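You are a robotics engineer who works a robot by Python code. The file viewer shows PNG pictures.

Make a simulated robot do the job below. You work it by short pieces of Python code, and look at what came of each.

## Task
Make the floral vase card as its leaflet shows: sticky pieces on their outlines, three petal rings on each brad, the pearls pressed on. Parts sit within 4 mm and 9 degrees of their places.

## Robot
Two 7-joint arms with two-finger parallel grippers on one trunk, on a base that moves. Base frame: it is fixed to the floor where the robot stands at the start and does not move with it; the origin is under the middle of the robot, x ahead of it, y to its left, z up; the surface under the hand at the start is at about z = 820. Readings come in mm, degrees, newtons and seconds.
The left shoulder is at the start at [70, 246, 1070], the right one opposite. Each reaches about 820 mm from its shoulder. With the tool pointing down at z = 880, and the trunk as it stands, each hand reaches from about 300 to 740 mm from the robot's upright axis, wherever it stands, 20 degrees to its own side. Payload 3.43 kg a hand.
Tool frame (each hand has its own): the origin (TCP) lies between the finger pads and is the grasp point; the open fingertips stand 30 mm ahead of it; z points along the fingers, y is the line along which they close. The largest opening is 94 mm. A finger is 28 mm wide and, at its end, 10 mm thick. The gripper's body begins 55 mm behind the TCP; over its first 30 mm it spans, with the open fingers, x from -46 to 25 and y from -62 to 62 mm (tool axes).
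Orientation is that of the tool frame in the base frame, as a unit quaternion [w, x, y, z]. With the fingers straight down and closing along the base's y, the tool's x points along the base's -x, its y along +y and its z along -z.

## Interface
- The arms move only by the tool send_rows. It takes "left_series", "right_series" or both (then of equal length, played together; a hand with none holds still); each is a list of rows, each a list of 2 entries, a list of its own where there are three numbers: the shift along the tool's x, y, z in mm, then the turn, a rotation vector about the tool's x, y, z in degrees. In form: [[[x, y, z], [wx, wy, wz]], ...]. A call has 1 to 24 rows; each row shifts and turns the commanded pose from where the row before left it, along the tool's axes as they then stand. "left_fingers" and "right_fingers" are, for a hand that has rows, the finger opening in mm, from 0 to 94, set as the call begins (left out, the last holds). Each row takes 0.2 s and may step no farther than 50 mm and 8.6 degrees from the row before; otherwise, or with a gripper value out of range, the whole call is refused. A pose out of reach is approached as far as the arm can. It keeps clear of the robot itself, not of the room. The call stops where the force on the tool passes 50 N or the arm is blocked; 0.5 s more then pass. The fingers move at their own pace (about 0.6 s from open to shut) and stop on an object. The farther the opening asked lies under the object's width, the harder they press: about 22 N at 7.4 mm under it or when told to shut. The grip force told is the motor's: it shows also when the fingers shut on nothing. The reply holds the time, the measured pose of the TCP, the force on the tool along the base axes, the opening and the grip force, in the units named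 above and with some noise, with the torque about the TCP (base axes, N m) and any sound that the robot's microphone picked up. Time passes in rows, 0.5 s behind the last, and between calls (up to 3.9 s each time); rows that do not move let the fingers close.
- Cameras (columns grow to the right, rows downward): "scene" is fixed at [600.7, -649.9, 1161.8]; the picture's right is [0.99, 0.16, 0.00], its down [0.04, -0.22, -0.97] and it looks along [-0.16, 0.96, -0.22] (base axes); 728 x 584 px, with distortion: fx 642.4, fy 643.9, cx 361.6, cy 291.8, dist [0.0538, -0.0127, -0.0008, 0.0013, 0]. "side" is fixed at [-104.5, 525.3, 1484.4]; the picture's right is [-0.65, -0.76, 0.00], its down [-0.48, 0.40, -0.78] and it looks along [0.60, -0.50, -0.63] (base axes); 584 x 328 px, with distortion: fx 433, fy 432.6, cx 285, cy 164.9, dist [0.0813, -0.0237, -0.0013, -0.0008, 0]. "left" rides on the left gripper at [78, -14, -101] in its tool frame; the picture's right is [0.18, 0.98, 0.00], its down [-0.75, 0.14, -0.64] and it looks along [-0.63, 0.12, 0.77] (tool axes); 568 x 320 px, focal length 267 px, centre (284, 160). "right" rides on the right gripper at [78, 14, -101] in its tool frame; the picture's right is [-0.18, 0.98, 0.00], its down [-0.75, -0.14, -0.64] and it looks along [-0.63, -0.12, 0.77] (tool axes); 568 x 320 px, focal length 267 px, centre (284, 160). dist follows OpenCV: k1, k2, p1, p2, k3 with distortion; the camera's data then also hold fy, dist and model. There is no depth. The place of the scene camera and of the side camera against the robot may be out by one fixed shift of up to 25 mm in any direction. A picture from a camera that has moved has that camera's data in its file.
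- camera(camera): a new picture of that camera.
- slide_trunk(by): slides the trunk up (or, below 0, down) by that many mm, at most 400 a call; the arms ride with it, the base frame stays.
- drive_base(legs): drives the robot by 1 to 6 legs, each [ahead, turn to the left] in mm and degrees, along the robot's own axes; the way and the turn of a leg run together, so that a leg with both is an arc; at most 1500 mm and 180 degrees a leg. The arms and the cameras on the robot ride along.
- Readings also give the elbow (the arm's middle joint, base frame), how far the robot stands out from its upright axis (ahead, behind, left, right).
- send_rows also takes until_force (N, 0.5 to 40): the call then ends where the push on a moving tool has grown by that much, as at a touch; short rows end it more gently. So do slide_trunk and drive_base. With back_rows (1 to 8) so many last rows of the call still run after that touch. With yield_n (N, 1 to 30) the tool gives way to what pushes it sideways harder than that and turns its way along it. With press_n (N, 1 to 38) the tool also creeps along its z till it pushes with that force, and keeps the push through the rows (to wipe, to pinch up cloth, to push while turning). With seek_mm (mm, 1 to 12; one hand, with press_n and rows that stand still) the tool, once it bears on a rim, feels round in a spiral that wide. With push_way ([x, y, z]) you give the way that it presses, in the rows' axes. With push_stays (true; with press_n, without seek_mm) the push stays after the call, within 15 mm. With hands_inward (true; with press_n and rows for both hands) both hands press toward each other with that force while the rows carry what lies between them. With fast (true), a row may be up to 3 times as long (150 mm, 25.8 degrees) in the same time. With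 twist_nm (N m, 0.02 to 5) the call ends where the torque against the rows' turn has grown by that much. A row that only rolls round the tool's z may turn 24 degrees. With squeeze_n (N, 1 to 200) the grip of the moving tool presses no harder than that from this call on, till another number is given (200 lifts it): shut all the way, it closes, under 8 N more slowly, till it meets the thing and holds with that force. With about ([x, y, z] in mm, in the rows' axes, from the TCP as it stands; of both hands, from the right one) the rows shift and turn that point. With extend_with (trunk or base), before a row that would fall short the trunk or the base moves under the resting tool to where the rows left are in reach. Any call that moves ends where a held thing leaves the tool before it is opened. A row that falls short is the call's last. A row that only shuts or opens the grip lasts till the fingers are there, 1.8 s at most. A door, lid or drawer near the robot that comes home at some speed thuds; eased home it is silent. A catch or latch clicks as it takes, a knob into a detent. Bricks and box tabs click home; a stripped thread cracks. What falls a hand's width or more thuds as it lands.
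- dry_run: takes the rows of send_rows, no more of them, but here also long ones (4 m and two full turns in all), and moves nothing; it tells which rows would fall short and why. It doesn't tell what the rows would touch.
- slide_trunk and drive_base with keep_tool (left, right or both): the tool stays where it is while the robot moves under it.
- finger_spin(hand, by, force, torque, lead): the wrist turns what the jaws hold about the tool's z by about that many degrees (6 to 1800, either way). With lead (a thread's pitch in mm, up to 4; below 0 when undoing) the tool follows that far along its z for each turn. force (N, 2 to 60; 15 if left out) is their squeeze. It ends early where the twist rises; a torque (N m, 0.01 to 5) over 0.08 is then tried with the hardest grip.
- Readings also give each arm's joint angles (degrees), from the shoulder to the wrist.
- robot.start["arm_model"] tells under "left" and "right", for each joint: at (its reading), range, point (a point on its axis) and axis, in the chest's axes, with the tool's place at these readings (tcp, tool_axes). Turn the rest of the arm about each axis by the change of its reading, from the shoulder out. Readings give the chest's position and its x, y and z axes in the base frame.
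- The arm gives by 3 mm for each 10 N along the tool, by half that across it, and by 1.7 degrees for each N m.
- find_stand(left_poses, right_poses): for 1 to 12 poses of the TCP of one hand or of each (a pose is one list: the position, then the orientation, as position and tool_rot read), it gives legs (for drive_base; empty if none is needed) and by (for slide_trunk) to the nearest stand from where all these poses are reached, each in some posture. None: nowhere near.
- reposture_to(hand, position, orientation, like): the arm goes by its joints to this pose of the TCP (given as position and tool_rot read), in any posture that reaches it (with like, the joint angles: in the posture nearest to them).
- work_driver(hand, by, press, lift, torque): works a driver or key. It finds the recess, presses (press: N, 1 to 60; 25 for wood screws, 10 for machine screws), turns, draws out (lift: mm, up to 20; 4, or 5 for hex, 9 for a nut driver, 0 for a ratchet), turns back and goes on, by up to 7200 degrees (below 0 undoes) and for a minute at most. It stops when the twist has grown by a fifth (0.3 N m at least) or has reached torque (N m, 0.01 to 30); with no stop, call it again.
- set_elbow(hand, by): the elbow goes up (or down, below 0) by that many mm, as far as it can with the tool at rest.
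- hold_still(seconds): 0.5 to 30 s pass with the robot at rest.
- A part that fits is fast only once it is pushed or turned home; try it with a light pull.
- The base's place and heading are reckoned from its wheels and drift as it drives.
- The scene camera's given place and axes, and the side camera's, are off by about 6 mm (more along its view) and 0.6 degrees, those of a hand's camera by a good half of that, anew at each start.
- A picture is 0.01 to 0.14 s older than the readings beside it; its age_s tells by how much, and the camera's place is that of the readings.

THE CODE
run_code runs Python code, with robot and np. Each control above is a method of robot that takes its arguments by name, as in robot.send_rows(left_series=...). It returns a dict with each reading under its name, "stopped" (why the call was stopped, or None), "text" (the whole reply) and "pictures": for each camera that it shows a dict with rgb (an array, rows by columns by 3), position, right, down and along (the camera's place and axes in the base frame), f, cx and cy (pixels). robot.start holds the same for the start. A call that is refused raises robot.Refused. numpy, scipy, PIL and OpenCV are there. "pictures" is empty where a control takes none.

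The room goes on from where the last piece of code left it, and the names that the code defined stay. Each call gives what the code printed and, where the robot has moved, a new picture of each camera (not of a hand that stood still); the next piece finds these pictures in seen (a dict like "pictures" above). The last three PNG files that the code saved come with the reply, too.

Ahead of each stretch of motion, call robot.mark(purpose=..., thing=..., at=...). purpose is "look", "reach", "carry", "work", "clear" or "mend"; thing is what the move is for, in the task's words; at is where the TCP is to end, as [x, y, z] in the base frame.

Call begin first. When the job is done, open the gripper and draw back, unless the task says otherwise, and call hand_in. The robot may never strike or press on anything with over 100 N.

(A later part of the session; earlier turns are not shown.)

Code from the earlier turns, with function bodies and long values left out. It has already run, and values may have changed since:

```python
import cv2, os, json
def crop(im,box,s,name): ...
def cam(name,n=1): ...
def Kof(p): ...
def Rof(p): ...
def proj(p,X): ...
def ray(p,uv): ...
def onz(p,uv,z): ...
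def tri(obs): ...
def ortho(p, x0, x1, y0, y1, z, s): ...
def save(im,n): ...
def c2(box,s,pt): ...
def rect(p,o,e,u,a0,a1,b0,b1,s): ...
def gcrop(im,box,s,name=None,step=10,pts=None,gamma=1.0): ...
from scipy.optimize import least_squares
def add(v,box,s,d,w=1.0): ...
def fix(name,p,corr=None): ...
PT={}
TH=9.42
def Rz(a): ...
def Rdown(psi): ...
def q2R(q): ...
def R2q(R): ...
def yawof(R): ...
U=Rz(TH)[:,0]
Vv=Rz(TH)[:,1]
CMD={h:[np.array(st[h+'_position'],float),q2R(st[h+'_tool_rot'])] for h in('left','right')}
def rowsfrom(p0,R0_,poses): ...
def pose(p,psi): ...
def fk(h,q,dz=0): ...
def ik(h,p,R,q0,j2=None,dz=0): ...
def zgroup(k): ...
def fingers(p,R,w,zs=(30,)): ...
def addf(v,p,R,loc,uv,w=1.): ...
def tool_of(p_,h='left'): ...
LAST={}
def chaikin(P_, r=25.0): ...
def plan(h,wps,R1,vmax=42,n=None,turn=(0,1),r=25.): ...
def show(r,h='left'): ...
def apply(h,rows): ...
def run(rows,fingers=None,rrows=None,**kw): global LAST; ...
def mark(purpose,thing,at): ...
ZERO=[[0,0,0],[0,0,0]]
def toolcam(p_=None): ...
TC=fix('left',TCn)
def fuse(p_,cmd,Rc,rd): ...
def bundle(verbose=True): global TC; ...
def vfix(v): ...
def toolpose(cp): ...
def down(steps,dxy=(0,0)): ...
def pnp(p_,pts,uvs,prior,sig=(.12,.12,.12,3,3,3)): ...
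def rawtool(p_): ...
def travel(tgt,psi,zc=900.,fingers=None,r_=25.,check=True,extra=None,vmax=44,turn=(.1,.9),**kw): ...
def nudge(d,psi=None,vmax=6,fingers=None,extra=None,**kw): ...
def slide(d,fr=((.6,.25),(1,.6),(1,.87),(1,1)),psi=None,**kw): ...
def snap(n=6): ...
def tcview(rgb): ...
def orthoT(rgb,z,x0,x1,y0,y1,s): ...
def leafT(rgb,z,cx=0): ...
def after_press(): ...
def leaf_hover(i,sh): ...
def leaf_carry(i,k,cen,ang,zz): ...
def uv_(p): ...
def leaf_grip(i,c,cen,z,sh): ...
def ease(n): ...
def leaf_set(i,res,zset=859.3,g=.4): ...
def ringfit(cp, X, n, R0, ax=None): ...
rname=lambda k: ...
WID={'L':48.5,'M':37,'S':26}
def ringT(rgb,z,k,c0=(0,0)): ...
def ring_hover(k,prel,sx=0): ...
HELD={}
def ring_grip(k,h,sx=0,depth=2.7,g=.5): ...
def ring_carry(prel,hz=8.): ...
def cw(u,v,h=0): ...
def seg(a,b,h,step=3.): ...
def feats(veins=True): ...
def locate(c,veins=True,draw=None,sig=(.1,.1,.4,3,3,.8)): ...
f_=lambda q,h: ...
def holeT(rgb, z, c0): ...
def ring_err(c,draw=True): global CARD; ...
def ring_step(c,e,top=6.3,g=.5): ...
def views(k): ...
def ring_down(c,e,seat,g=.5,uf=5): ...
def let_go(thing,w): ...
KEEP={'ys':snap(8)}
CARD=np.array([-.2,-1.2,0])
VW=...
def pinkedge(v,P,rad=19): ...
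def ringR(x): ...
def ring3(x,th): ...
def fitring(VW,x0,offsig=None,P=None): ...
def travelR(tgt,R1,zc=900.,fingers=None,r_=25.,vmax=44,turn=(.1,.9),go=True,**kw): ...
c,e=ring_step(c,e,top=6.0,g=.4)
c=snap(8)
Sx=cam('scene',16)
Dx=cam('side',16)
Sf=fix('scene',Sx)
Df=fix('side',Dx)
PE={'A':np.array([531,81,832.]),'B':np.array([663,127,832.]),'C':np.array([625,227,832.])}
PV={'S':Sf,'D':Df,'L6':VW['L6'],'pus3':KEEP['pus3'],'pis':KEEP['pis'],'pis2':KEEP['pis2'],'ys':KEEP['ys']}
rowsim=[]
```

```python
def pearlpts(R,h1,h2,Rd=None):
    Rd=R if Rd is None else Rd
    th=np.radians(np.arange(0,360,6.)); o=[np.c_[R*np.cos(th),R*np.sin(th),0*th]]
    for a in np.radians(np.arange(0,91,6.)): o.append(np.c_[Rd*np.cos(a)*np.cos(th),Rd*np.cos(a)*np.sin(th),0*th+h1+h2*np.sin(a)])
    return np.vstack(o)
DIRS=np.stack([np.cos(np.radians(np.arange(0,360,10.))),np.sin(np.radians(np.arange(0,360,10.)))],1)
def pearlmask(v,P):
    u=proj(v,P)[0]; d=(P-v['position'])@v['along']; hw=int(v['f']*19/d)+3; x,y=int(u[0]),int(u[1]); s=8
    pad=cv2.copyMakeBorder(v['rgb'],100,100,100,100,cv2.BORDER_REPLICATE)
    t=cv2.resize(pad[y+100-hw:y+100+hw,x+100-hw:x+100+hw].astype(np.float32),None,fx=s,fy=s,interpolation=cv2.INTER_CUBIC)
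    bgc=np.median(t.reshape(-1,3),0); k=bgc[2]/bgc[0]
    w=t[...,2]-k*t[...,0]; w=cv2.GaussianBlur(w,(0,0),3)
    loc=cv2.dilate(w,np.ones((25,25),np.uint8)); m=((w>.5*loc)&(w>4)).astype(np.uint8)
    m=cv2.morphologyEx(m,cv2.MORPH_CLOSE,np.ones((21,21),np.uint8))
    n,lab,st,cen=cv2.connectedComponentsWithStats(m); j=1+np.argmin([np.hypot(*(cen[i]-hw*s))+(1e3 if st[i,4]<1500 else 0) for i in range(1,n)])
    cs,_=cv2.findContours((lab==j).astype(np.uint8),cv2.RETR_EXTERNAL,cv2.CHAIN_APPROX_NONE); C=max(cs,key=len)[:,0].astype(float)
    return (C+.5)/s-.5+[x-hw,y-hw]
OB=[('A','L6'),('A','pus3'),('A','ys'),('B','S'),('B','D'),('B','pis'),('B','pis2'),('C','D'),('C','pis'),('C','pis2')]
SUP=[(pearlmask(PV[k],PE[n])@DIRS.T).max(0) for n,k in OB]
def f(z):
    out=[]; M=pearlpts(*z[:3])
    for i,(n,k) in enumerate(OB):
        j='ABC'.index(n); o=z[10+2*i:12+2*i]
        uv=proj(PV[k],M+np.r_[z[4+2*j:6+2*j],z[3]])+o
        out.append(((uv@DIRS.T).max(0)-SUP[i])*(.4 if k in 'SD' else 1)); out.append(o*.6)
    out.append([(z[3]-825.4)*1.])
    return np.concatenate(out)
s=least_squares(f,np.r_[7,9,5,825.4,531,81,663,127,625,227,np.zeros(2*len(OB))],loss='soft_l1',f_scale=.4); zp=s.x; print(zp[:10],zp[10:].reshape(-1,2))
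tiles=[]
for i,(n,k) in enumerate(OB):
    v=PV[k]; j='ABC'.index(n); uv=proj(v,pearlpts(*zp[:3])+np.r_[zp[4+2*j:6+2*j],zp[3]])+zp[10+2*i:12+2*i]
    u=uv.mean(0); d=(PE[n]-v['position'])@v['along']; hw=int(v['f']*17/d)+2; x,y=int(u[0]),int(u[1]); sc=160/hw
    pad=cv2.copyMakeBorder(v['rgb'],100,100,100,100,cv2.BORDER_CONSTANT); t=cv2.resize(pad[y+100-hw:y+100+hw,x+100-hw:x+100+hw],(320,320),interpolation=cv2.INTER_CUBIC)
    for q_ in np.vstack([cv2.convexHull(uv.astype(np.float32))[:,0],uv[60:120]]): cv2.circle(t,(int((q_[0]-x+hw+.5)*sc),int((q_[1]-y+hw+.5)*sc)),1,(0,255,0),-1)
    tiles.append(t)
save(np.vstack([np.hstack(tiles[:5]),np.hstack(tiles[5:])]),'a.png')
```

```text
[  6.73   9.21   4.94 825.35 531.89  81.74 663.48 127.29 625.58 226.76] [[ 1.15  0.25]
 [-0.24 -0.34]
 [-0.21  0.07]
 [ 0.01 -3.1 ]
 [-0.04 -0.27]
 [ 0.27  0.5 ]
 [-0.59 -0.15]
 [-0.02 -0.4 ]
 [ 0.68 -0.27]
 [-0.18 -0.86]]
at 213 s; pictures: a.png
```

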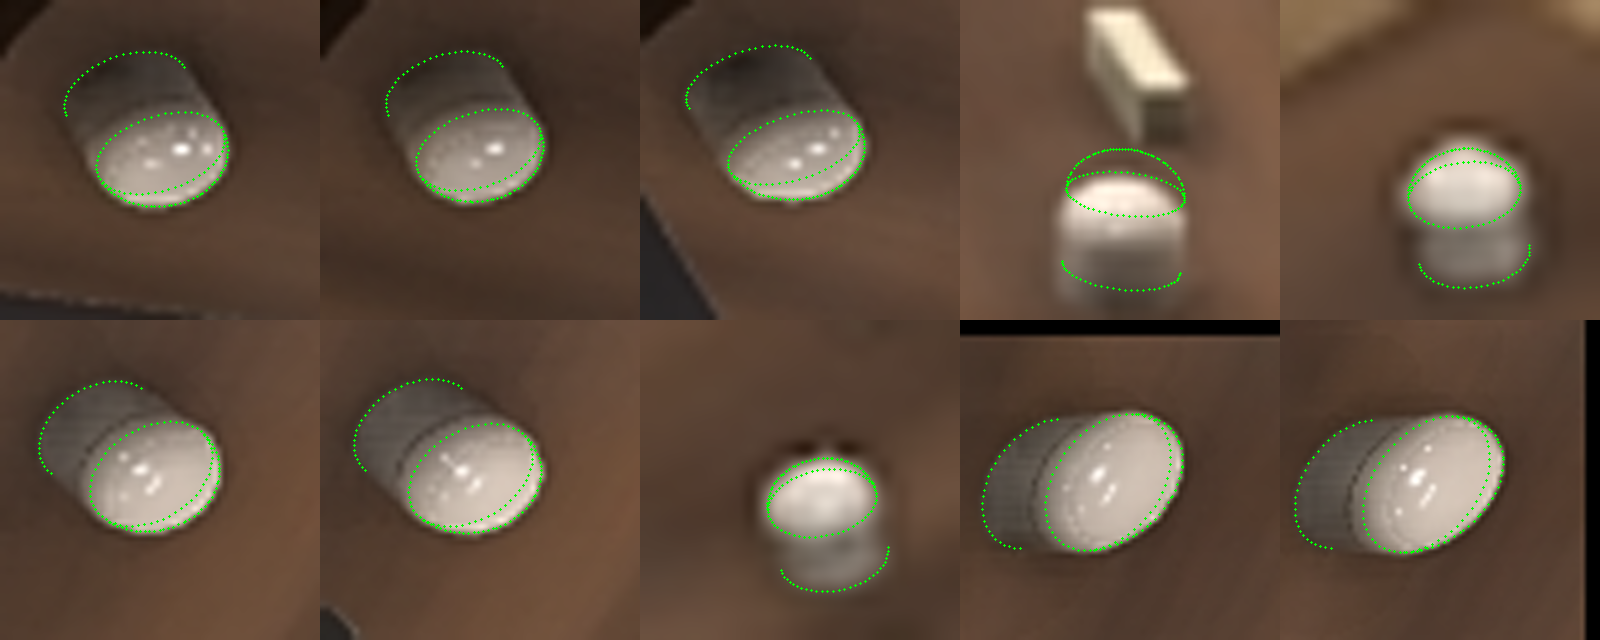

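```python
PM=pearlpts(*zp[:3]); ZT=825.35
for j,n in enumerate('ABC'): PT['p'+n]=np.r_[zp[4+2*j:6+2*j],ZT]
PSI=TH-84
tgt=PT['pA']+[0,0,33.8]; mark('reach','pearl',tgt)
r=travel(tgt,PSI,zc=905,fingers=25)
c=snap(10); KEEP['pa']=c; pt,Rt=c['tool']; print(Rt.T@(PT['pA']-pt))
gcrop(c['rgb'],(240,70,340,160),9,'a.png',gamma=.7,pts=cv2.convexHull(proj(c,PM+PT['pA']).astype(np.float32))[:,0])
```

```text
t 215.4 stop: stopped in row 9 (left hand): the held thing left the tool; the commanded pose is now the measured one pos [532.5  81.6 858.7] err [ 0.61 -0.14 -0.45] rot err [0.14 0.18 0.27] F [1.1, 0.5, -0.3] w 25.1 grip 0.0 q [104.1, 24.7, 68.0, 87.7, -49.7, -89.4, 10.7]
    {"left joints allow a turn about the tool's z of": [200.0, -210.0], 'stopped in row 9 (left hand)': 'the held thing left the tool; the commanded pose is now the measured one'}
[ 0.69 -0.14 33.09]
at 216 s; pictures: scene, left, side, a.png
```

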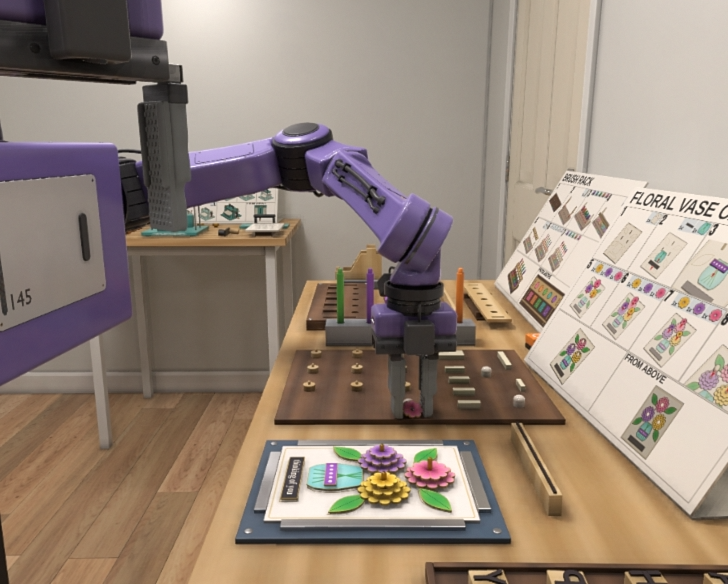

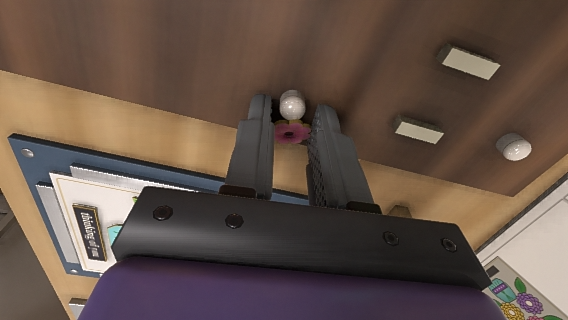

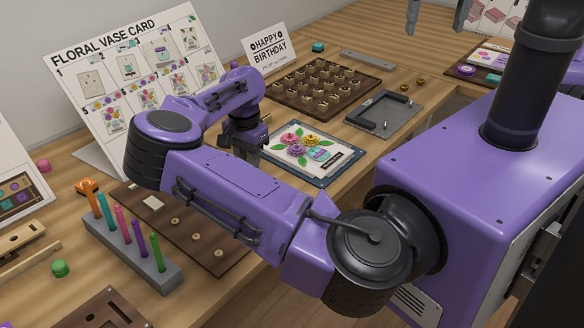

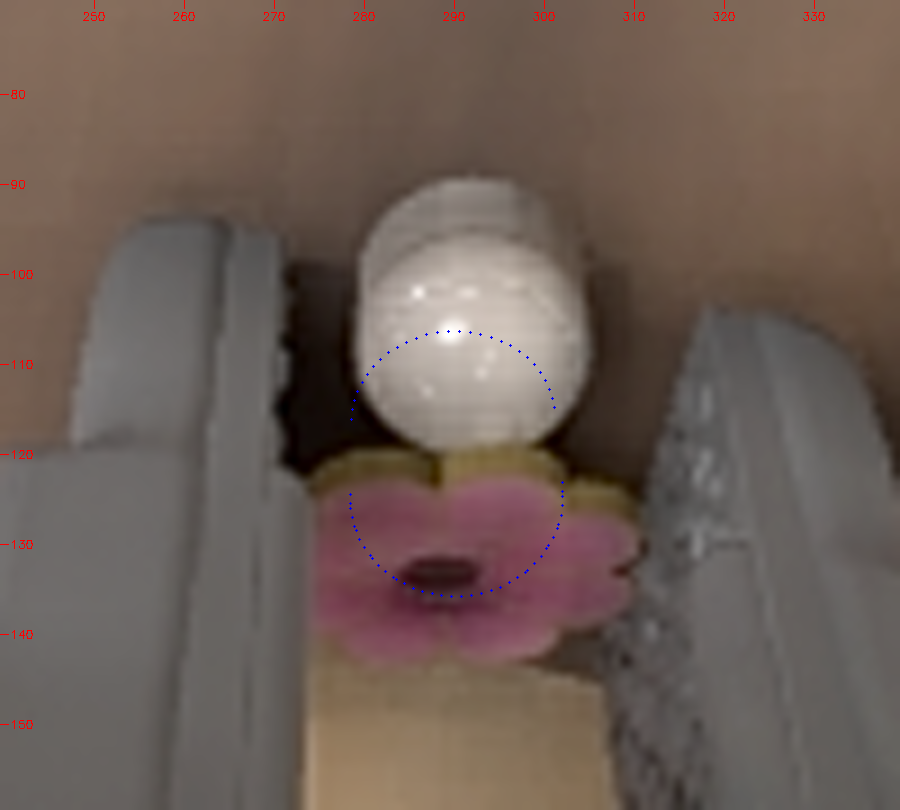

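```python
print(LAST['text'][:1500])
CMD['left'][0]=np.array(LAST['left_position']); 
Sx=cam('scene',16); Sf=fix('scene',Sx); Dx=cam('side',16); Df=fix('side',Dx)
a=gcrop(Sx['rgb'],(380,380,445,435),14,gamma=.75); b=gcrop(Sx['rgb'],(395,435,460,490),14,gamma=.8); save(np.hstack([a,b]),'a.png')
X,res=tri([(c,(288.7,133.2)),(Sf,(412.5,408))]); print(X,res)
```

```text
t: 215.4
left_position: [532.5, 81.6, 858.7]
left_tool_rot: [-0.002, 0.604, 0.797, 0.0]
left_force: [1.1, 0.5, -0.3]
left_torque: [0.02, 0.02, -0.01]
left_gripper_width: 25.1
left_finger_force: 0.0
left_joint angles: [104.1, 24.7, 68.0, 87.7, -49.7, -89.4, 10.7]
left_elbow: [341.4, 342.3, 1128.2]
right_position: [380.9, -328.2, 1130.0]
right_tool_rot: [0.002, 0.3, 0.954, 0.0]
right_force: [1.1, 0.0, -0.8]
right_torque: [0.0, 0.0, 0.02]
right_gripper_width: 94.0
right_finger_force: 0.1
right_joint angles: [163.6, 67.8, 50.0, 110.7, 68.0, 141.4, -160.6]
right_elbow: [125.3, -507.2, 1192.1]
left joints allow a turn about the tool's z of: [200.0, -210.0]
trunk travel left (down, up): [-653.0, 187.0]
robot x, y, heading: [-1.3, 1.6, -0.0]
stands out: [588.0, 272.0, 418.0, 581.0]
chest position: [-0.2, 0.0, 1072.7]
chest axes: [[1.0, 0.0, -0.0002], [0.0, 1.0, 0.0002], [0.0002, -0.0002, 1.0]]
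stopped in row 9 (left hand): the held thing left the tool; the commanded pose is now the measured one
[533.83  76.27 834.61] [array([0.2, 0.1]), array([-0.1,  0. ])]
at 216 s; pictures: a.png
```

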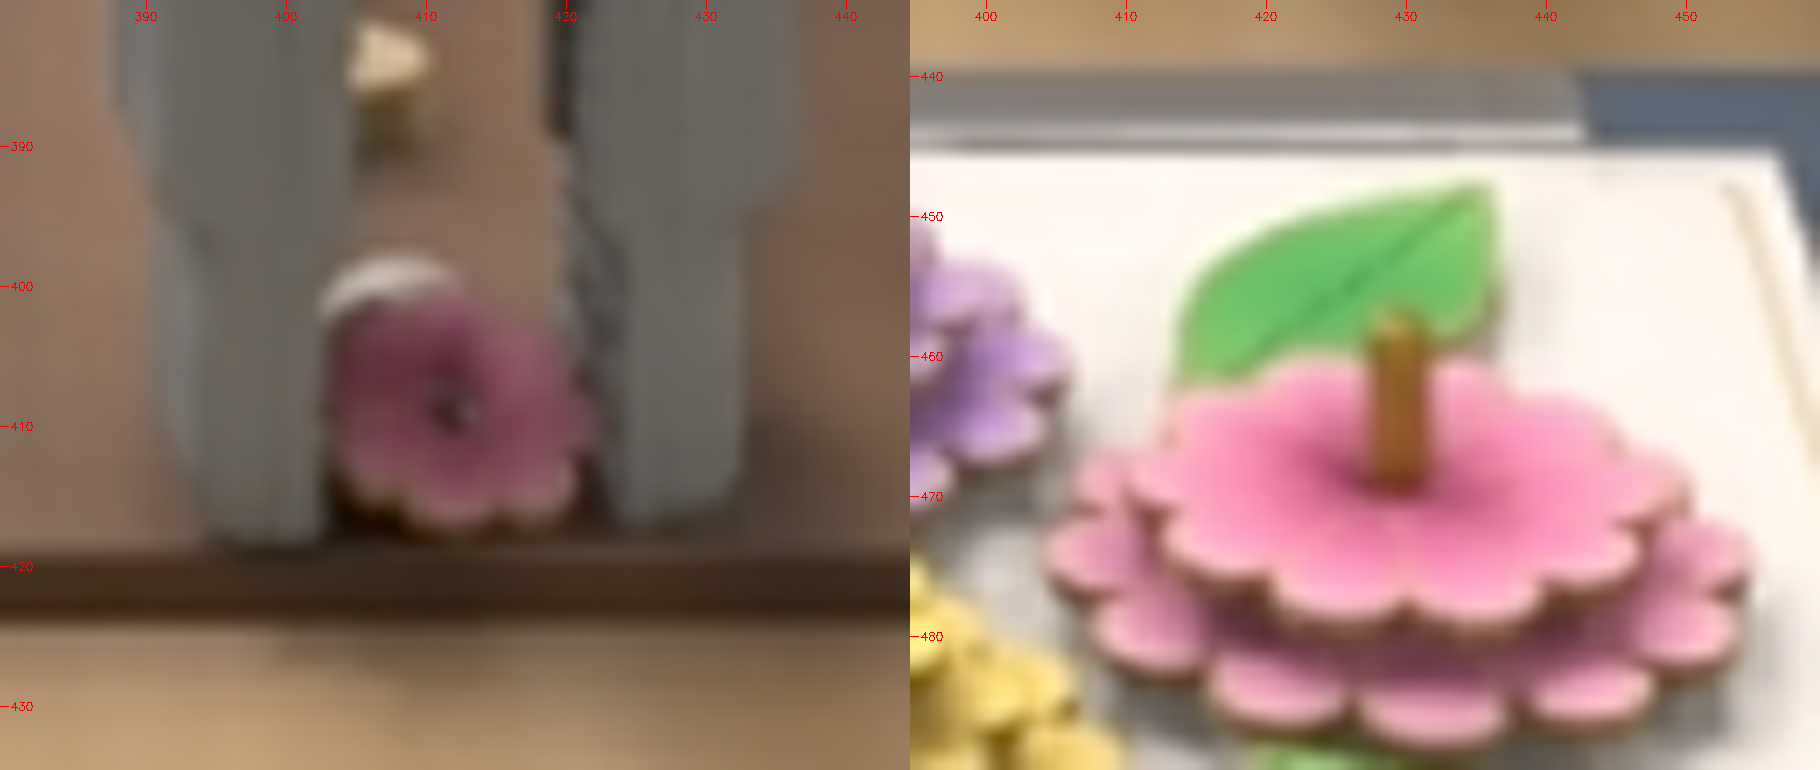

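```python
CMD['left'][1]=Rdown(PSI)
p0=np.array(LAST['left_position']); CMD['left'][0]=p0.copy()
tgt=p0-46*U+20*Vv; tgt[2]=859.0
mark('mend',rname('PiS'),tgt)
r=run([ZERO],fingers=19.5)
c=snap(8); gcrop(c['rgb'],(240,70,340,160),9,'a.png',gamma=.7)
```

```text
t 216.4 stop: None pos [532.5  82.1 858.7] err [0.  0.5 0. ] rot err [0.12 0.34 0.27] F [0.8, -0.4, 0.8] w 24.4 grip 12.9 q [104.1, 24.7, 68.0, 87.7, -49.6, -89.5, 10.6]
    {'left_mean force': [-0.15, 0.07, 0.28], 'right_mean force': [-0.03, 0.0, 0.19], "left joints allow a turn about the tool's z of": [200.0, -210.0]}
at 216 s; pictures: scene, side, a.png
```

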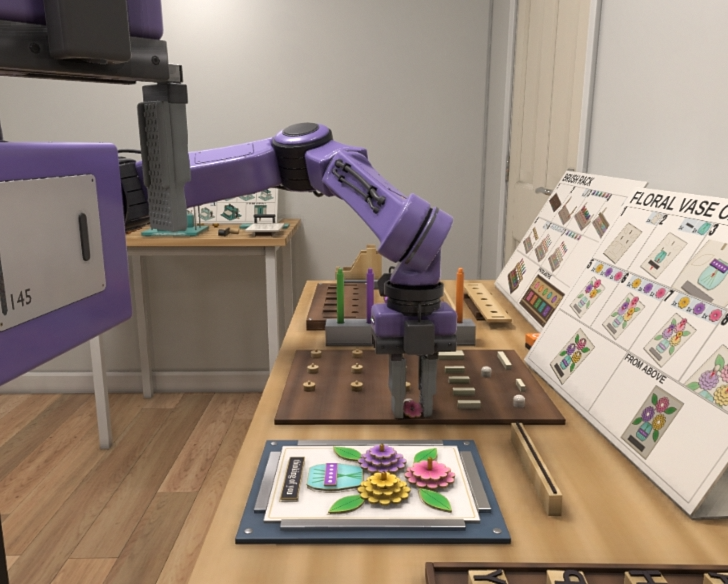

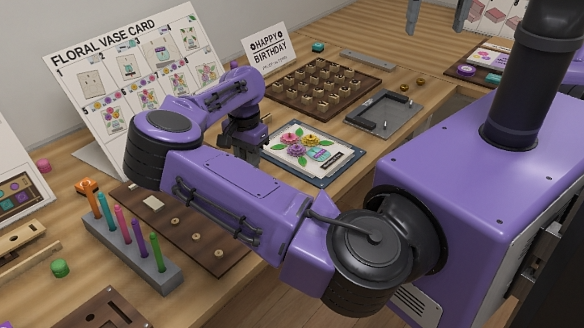

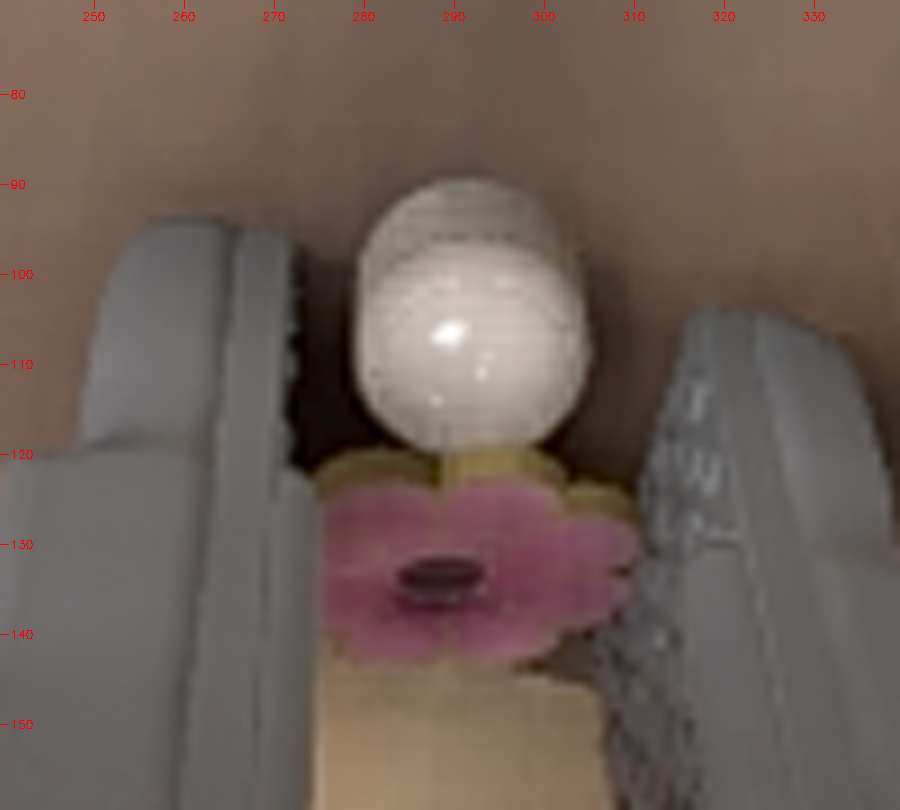

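```python
r=travel(tgt,PSI,zc=880,r_=6.,vmax=16)
if r and not r['stopped']:
    r=run([ZERO],fingers=34)
c=snap(10); pt,Rt=c['tool']; zz=pt[2]-830.7
gcrop(c['rgb'],(220,55,360,175),7,'a.png',gamma=.7)
```

```text
t 218.4 stop: None pos [484.9  91.6 859.9] err [ 1.05 -2.2   0.9 ] rot err [0.12 0.34 0.27] F [-0.5, -0.6, 0.8] w 24.1 grip 12.5 q [107.5, 30.8, 65.8, 101.2, -52.1, -86.8, 16.3]
    {"left joints allow a turn about the tool's z of": [220.0, -210.0]}
t 219.0 stop: None pos [485.1  91.5 859.7] err [ 1.25 -2.3   0.7 ] rot err [0.12 0.34 0.27] F [0.4, -0.5, 0.0] w 34.1 grip 0.0 q [107.5, 30.8, 65.8, 101.2, -52.1, -86.8, 16.3]
    {'left_mean force': [-0.01, 0.23, 0.06], 'right_mean force': [-0.3, -0.04, 0.3], "left joints allow a turn about the tool's z of": [220.0, -210.0]}
at 219 s; pictures: scene, left, side, a.png
```

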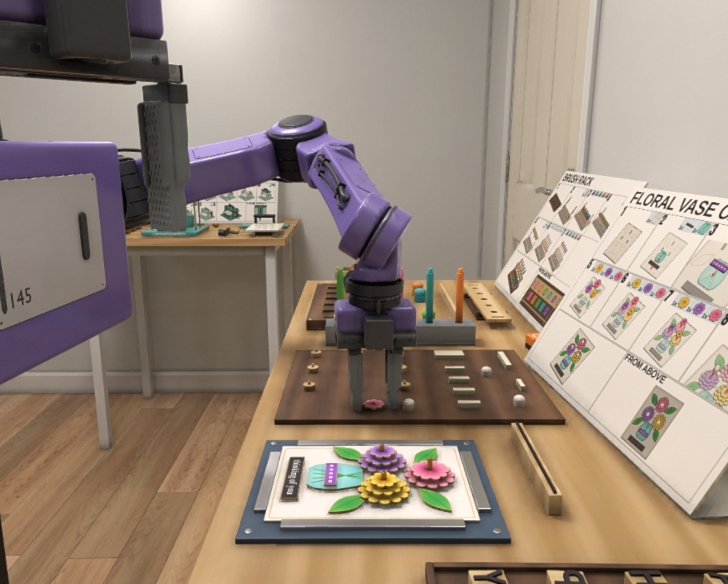

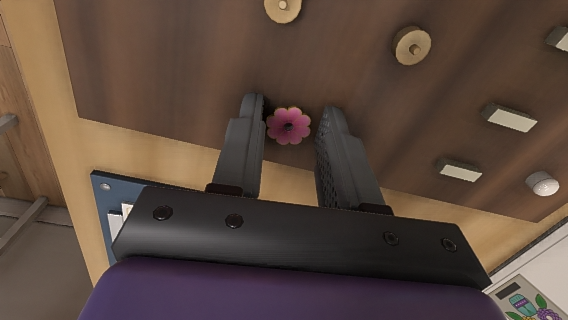

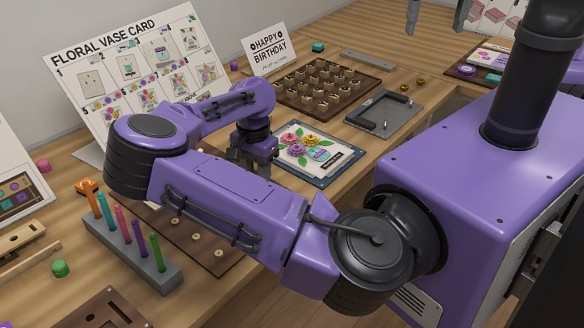

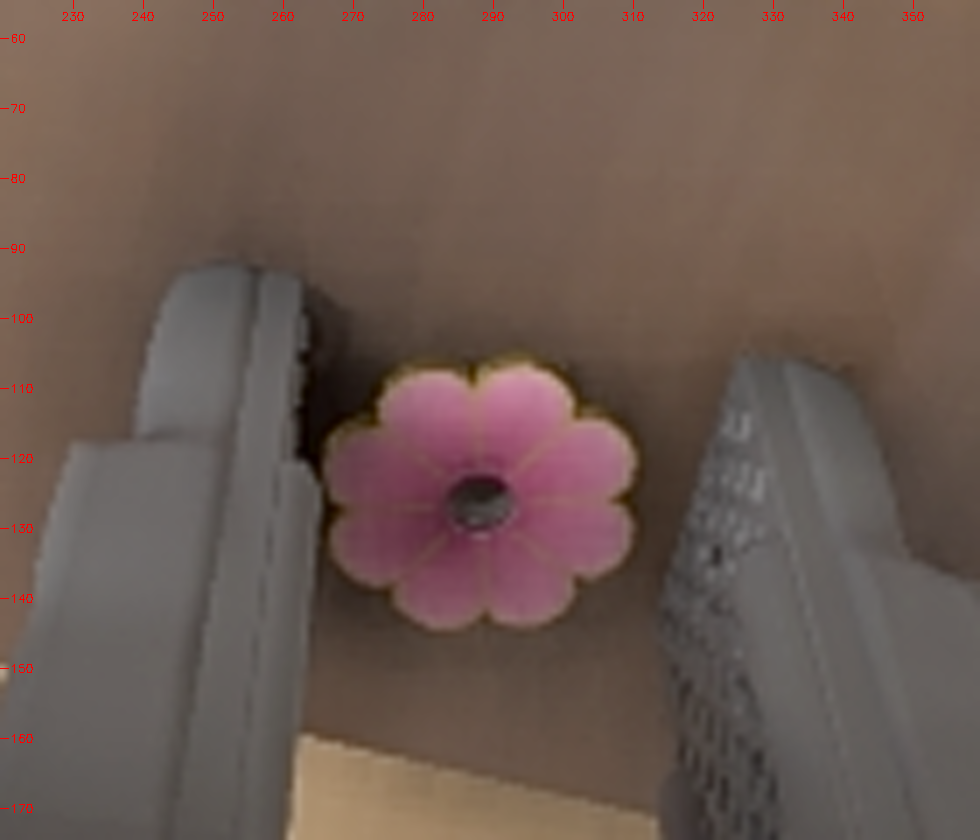

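```python
cen,r0,ph=ringT(c['rgb'],zz,'PiS',(-3,0)); w=pt+Rt@np.r_[cen,zz]; print(cen,r0,ph,zz,w)
Sx=cam('scene',16); Sf=fix('scene',Sx)
x3,off,E,rms=fitring({'L':c,'S':Sf},np.r_[0,0,w,(PSI+180-ph-TH)%45,10.1,12.7],offsig={'L':.1,'S':.3}); print(x3,off,rms)
a=gcrop(Sx['rgb'],(345,380,420,430),12,gamma=.75,pts=proj(Sf,ring3(x3,np.radians(np.arange(0,360,6.))))); save(a,'a.png')
```

```text
[-3.43 -0.5 ] 12.963446518424163 8.23793755421178 28.280175552673995 [485.14  88.85 830.69]
[  3.44   0.23 484.77  89.84 832.27  42.5   10.04  13.08] [[ 0.01  0.01]
 [-0.62 -0.08]] 0.46615266956967993
at 219 s; pictures: a.png
```

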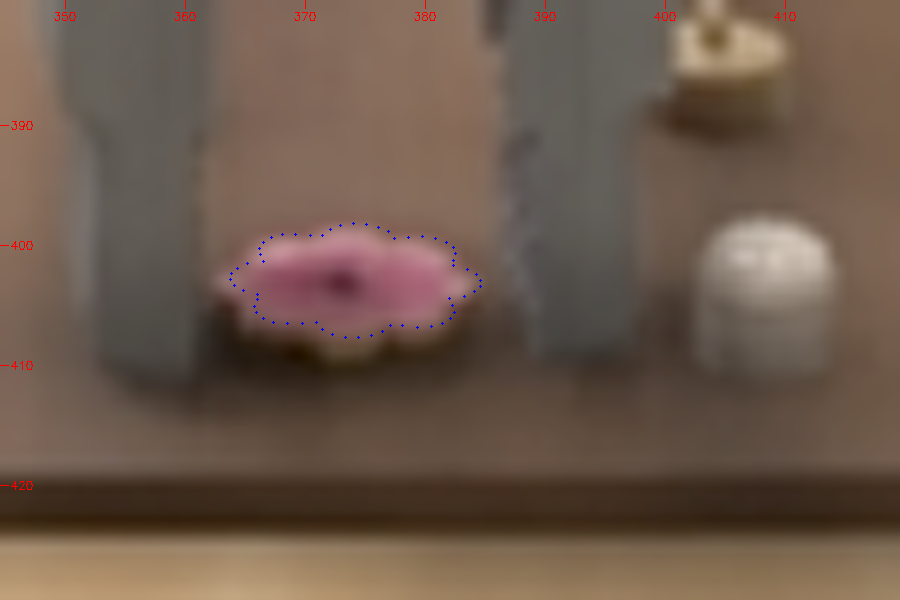

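```python
PT['PiS']=np.array([485.05,89.05,831.0])
psi=PSI+(22.3-ph); goal=PT['PiS']-Rdown(psi)@np.array([-1.5,0,0]); goal[2]=831.0+27.5
CMD['left'][0]=CMD['left'][0]+(pt-CMD['left'][0])*[.5,.5,.8]
mark('mend',rname('PiS'),goal)
r=slide(goal-CMD['left'][0],fr=((.3,.2),(.75,.6),(1,1)),psi=psi)
c=snap(6); pt,Rt=c['tool']; zz=pt[2]-831.0; cen,r0,ph=ringT(c['rgb'],zz,'PiS',(-1.5,0)); print(cen,r0,ph,zz)
if abs(cen[1])<2.2 and 26.3<zz<28.6 and abs(cen[0])<5:
    r=run([ZERO],fingers=WID['S']-6.5)
    c=snap(8); pt,Rt=c['tool']; zz=(zz+pt[2]-831.0)/2; cen,r0,ph=ringT(c['rgb'],zz,'PiS',cen); print('held',cen,r0,ph,zz,holeT(c['rgb'],zz,cen))
    HELD.update(k='PiS',cen=cen,z=zz,ph=ph,c=c,usek=None)
gcrop(c['rgb'],(220,55,360,175),7,'a.png',gamma=.8,pts=proj(TC,[np.r_[cen,zz]]))
```

```text
t 220.1 stop: None pos [484.7  88.4 859.2] err [ 0.39 -1.96  0.7 ] rot err [0.23 0.4  0.26] F [0.6, -0.4, 0.3] w 34.1 grip 0.1 q [109.5, 29.6, 63.8, 101.0, -50.9, -85.0, 29.4]
    {"left joints allow a turn about the tool's z of": [220.0, -200.0]}
[-0.63  1.27] 12.887469689751034 -22.202712682290905 28.45795080537573
t 220.7 stop: None pos [484.9  88.4 859.1] err [ 0.59 -1.96  0.6 ] rot err [0.23 0.4  0.26] F [0.8, -0.7, 0.2] w 25.3 grip 17.7 q [109.5, 29.5, 63.7, 101.0, -50.9, -85.0, 29.4]
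    {'left_mean force': [-0.16, 0.1, 0.2], 'right_mean force': [-0.08, -0.04, -0.06], "left joints allow a turn about the tool's z of": [220.0, -200.0]}
held [-0.88  0.31] 12.957822690517757 -22.475426337059968 28.404681222664863 (array([-1.16,  0.48]), np.float64(2.498729360594111))
at 221 s; pictures: scene, left, side, a.png
```

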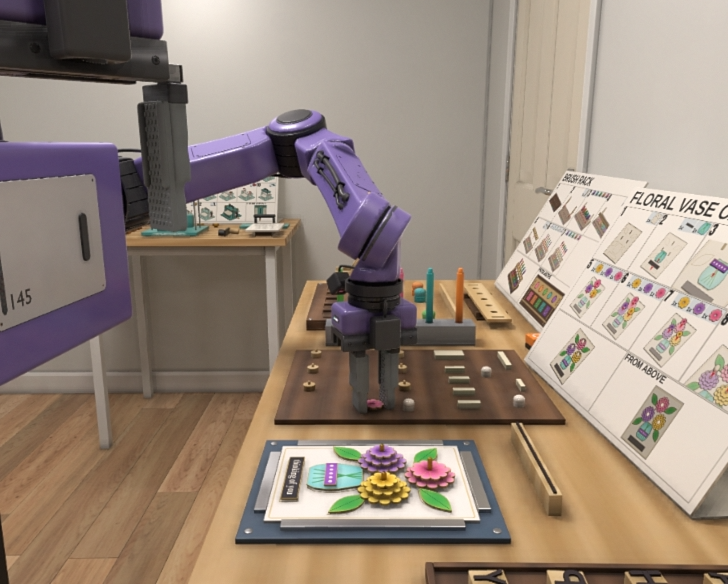

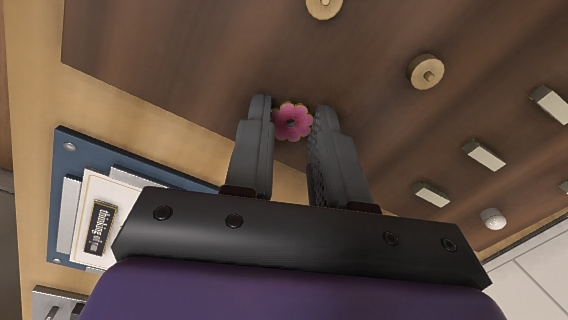

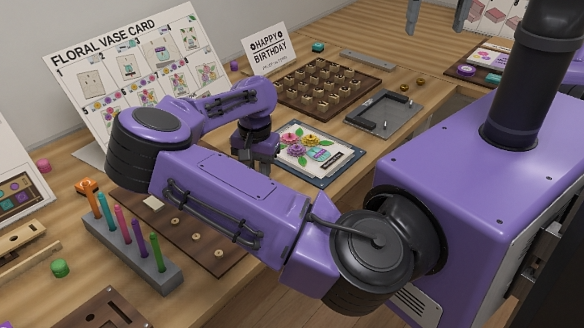

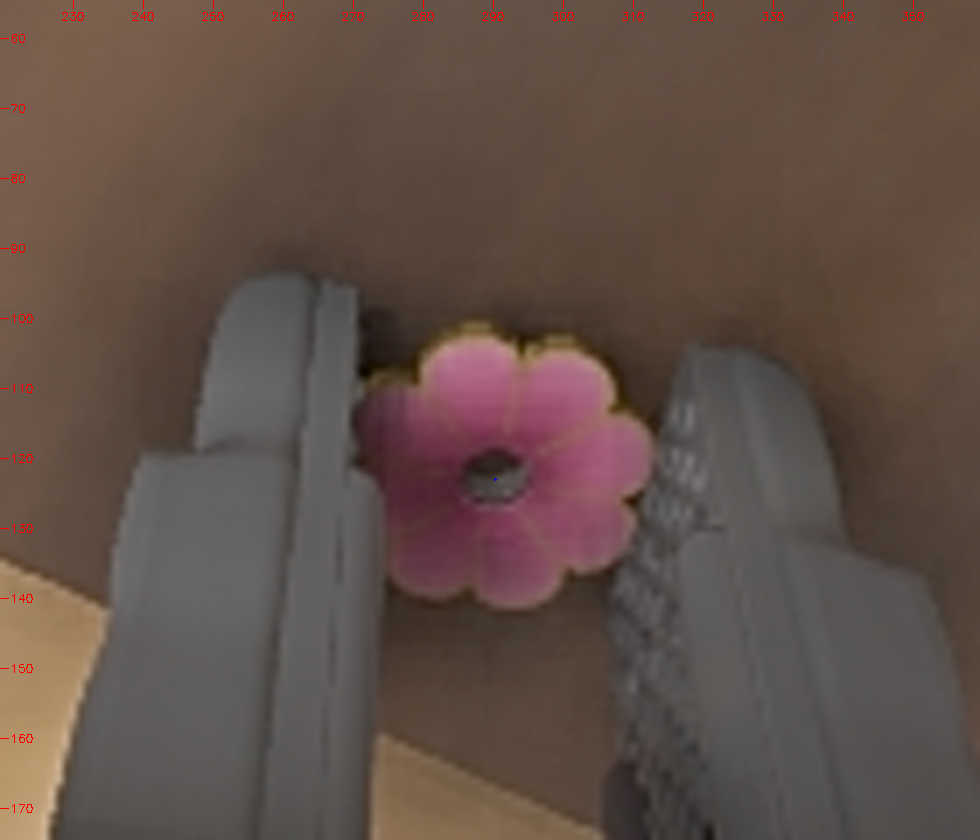

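```python
HELD['z']=28.0; HELD['cen']=ringT(c['rgb'],28.0,'PiS',cen)[0]; print(HELD['cen'])
_m=mark
def mark2(p,t,a): _m('mend',t,a)
mark=mark2
c=ring_carry(-82.5,hz=4)
mark=_m
e=ring_err(c); views('PiS')
Sx=cam('scene',16); Sf=fix('scene',Sx); pt,Rt=c['tool']
cp=locate(c,veins=False); pt,Rt=cp['tool']
print('scene px of ring top centre, of brad tip',proj(Sf,pt+Rt@np.r_[HELD['use'],HELD['z']]+CARD),proj(Sf,PT['bTc']+CARD))
```

```text
[-0.62  0.25]
yaw -82.47542633705996
t 223.1 stop: None pos [564.8 -76.3 889.4] err [ 1.21 -0.75  1.4 ] rot err [-0.05  0.32  0.46] F [0.5, -0.4, 0.1] w 25.3 grip 16.9 q [100.6, -7.7, 71.2, 50.2, -38.4, -98.2, 11.9]
    {"left joints allow a turn about the tool's z of": [200.0, -180.0]}
ring minus brad [ 1.23 -0.05 10.67]
locate n 95 (veins 0 ) rms 0.05 dx [ 0.02 -0.02  0.22 -0.03 -0.28 -0.07]
hole [-0.92  0.34] 2.73 error u,v 1.07 -0.42 ring top over brad tip 9.6 card shift [ 0.18 -1.87  0.  ]
locate n 95 (veins 0 ) rms 0.05 dx [ 0.02 -0.02  0.22 -0.02 -0.21 -0.02]
scene px of ring top centre, of brad tip [[431.55 447.85]] [[430.21 456.73]]
at 223 s; pictures: scene, left, side, a.png
```

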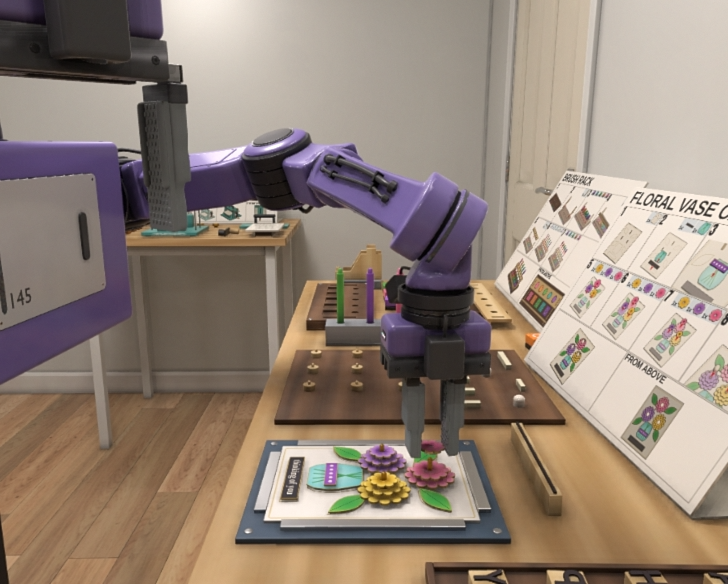

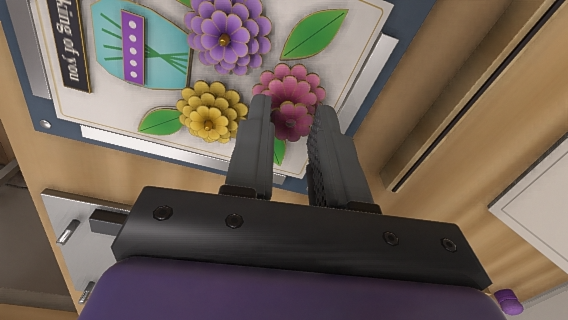

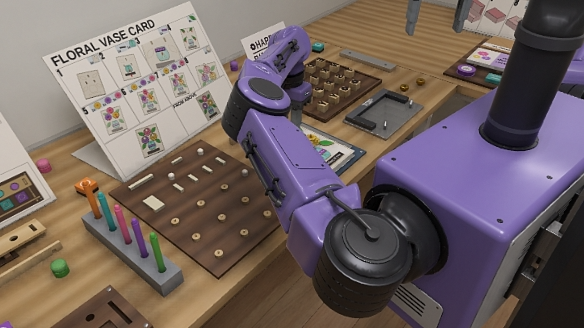

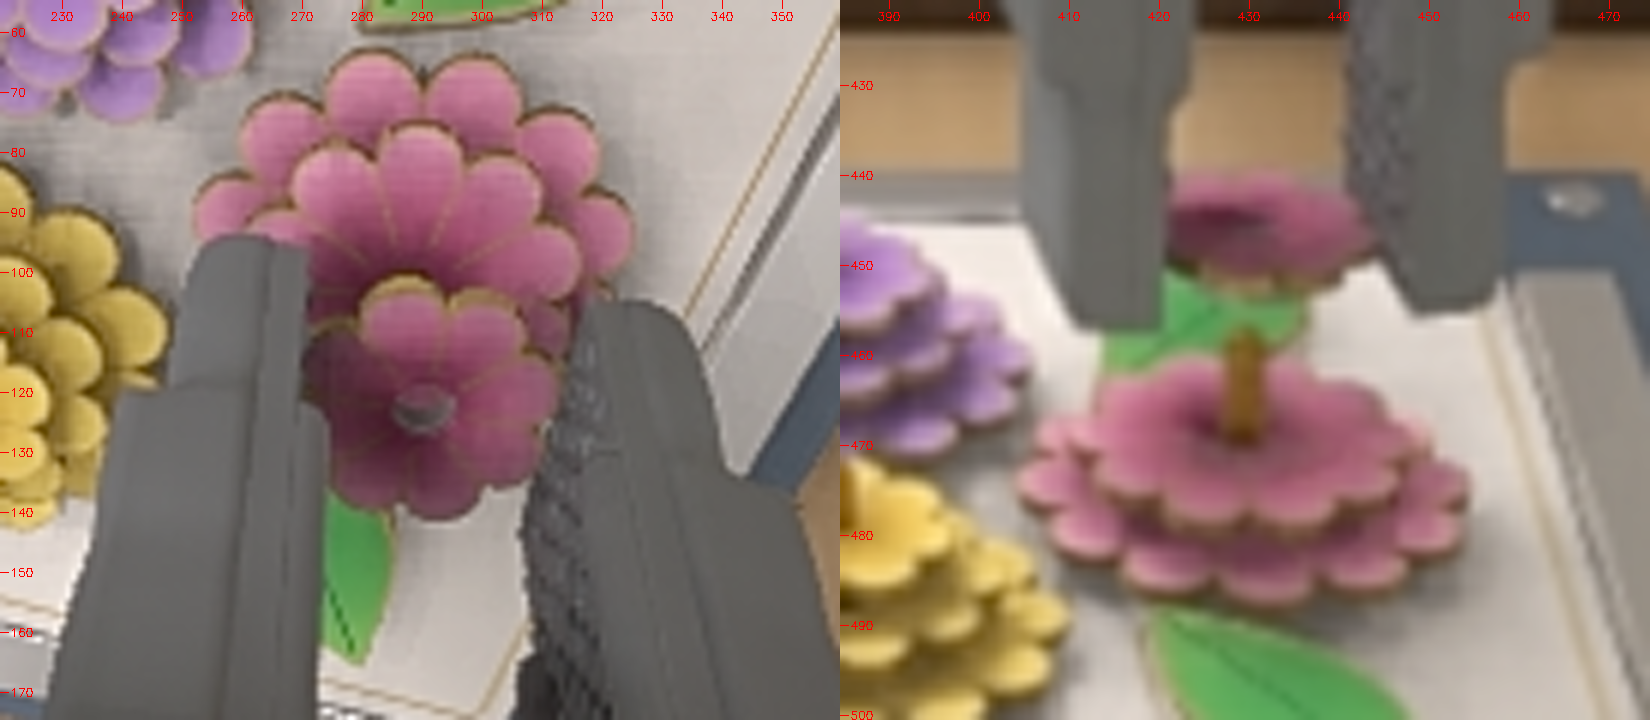

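```python
HELD['z']=27.0; HELD['cen']=ringT(HELD['c']['rgb'],27.0,'PiS',HELD['cen'])[0]; HELD['usek']=None
e=ring_err(c); print(HELD['use'])
mark('mend',rname('PiS'),[563.6,-76,870])
c,e=ring_step(c,e,top=6.0,g=.4); views('PiS')
```

```text
locate n 95 (veins 0 ) rms 0.05 dx [ 0.02 -0.02  0.22 -0.02 -0.21 -0.02]
hole [-0.32  0.2 ] 2.7 error u,v 0.84 0.16 ring top over brad tip 10.6 card shift [ 0.18 -1.87  0.  ]
[-0.21  0.16]
t 223.9 stop: None pos [565.2 -75.  884.7] err [1.09 0.88 0.32] rot err [-0.05  0.32  0.46] F [0.1, -1.0, 0.0] w 25.3 grip 17.7 q [100.4, -7.4, 70.9, 50.7, -38.9, -97.5, 11.9]
    {"left joints allow a turn about the tool's z of": [200.0, -180.0]}
locate n 94 (veins 0 ) rms 0.05 dx [ 0.01 -0.03  0.21 -0.68 -0.34  0.44]
hole [-0.43  0.25] 2.6 error u,v 0.26 0.92 ring top over brad tip 6.2 card shift [ 0.67 -1.47  0.  ]
at 224 s; pictures: scene, left, side, a.png
```

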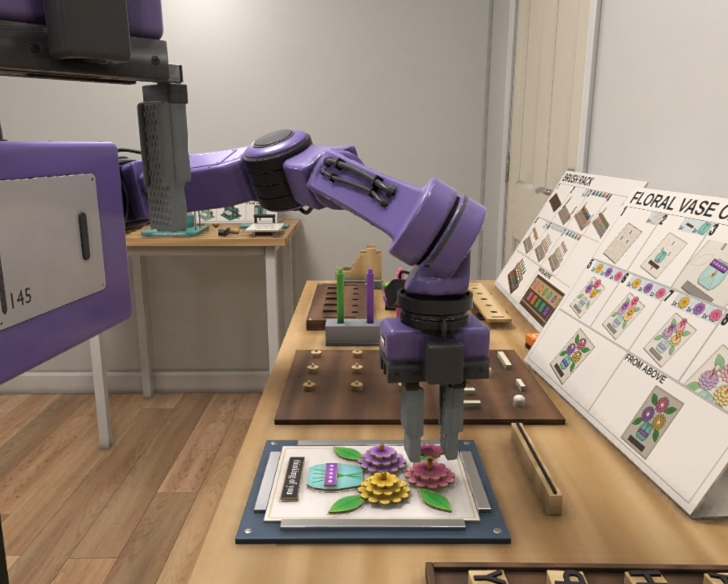

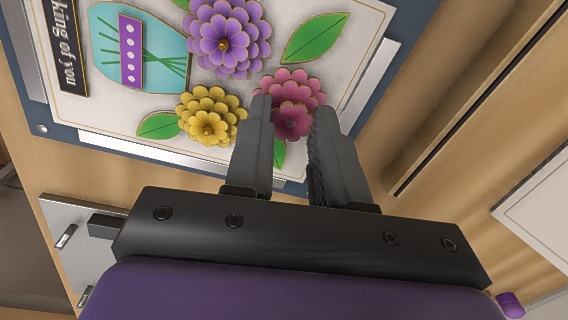

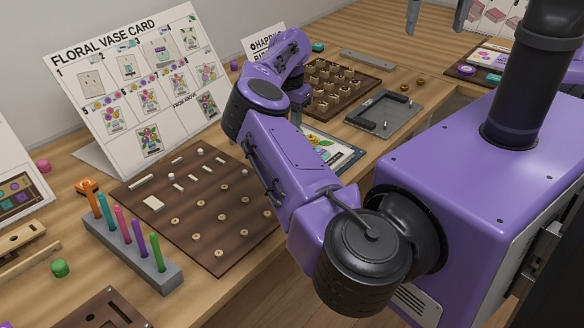

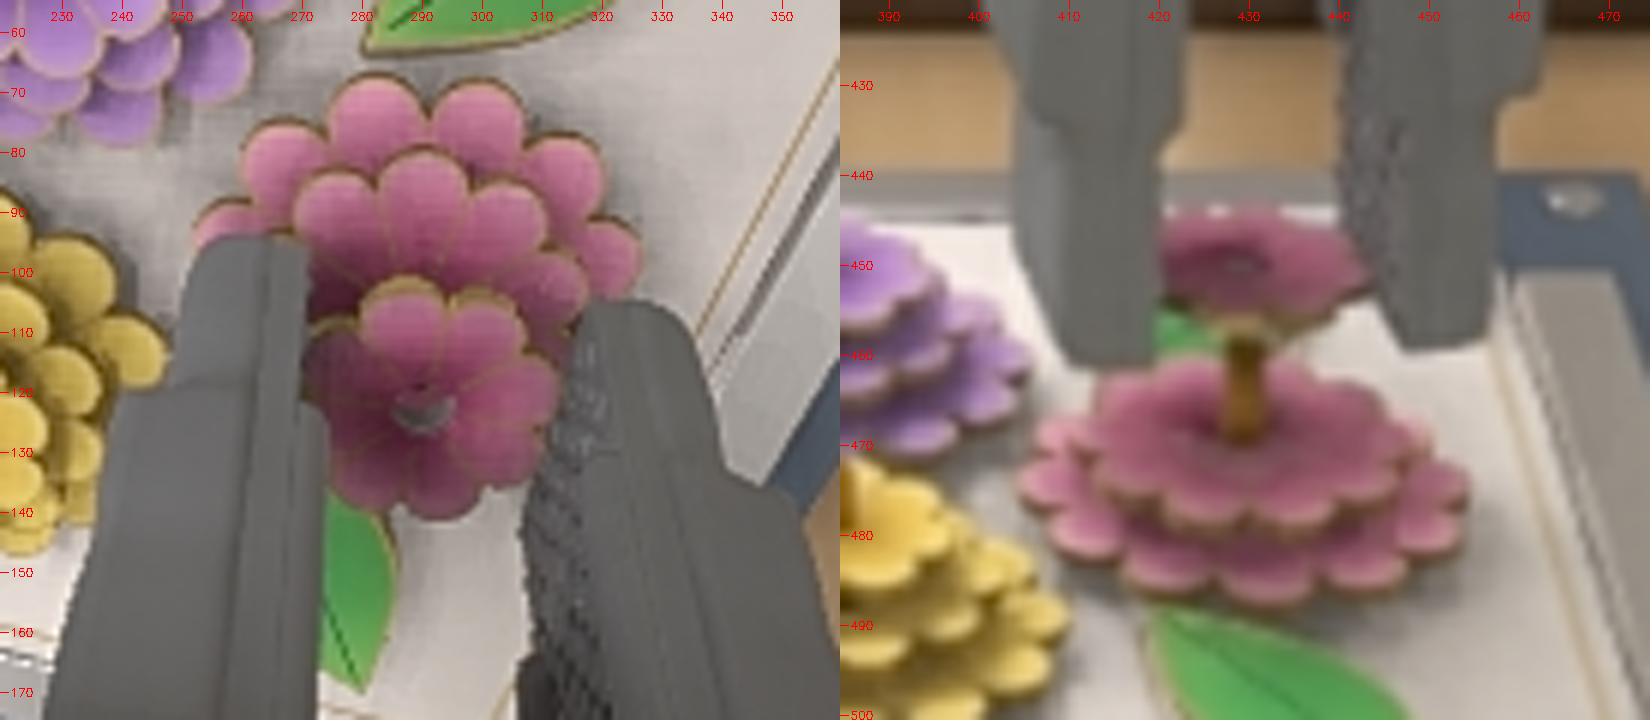

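```python
c,top=ring_down(c,e,16.3,g=.2); views('PiS')
```

```text
t 226.1 stop: None pos [563.4 -75.4 870.7] err [-0.69  0.67  0.22] rot err [-0.05  0.32  0.46] F [0.1, 0.8, 0.2] w 25.3 grip 17.4 q [99.2, -7.8, 69.9, 50.5, -39.9, -95.7, 11.1]
    {"left joints allow a turn about the tool's z of": [190.0, -180.0]}
locate n 96 (veins 0 ) rms 0.04 dx [ 0.01 -0.03  0.18 -0.23  0.1   0.66]
ring top over card 15.6 hand minus brad [-0.38 -0.05]
at 226 s; pictures: scene, left, side, a.png
```

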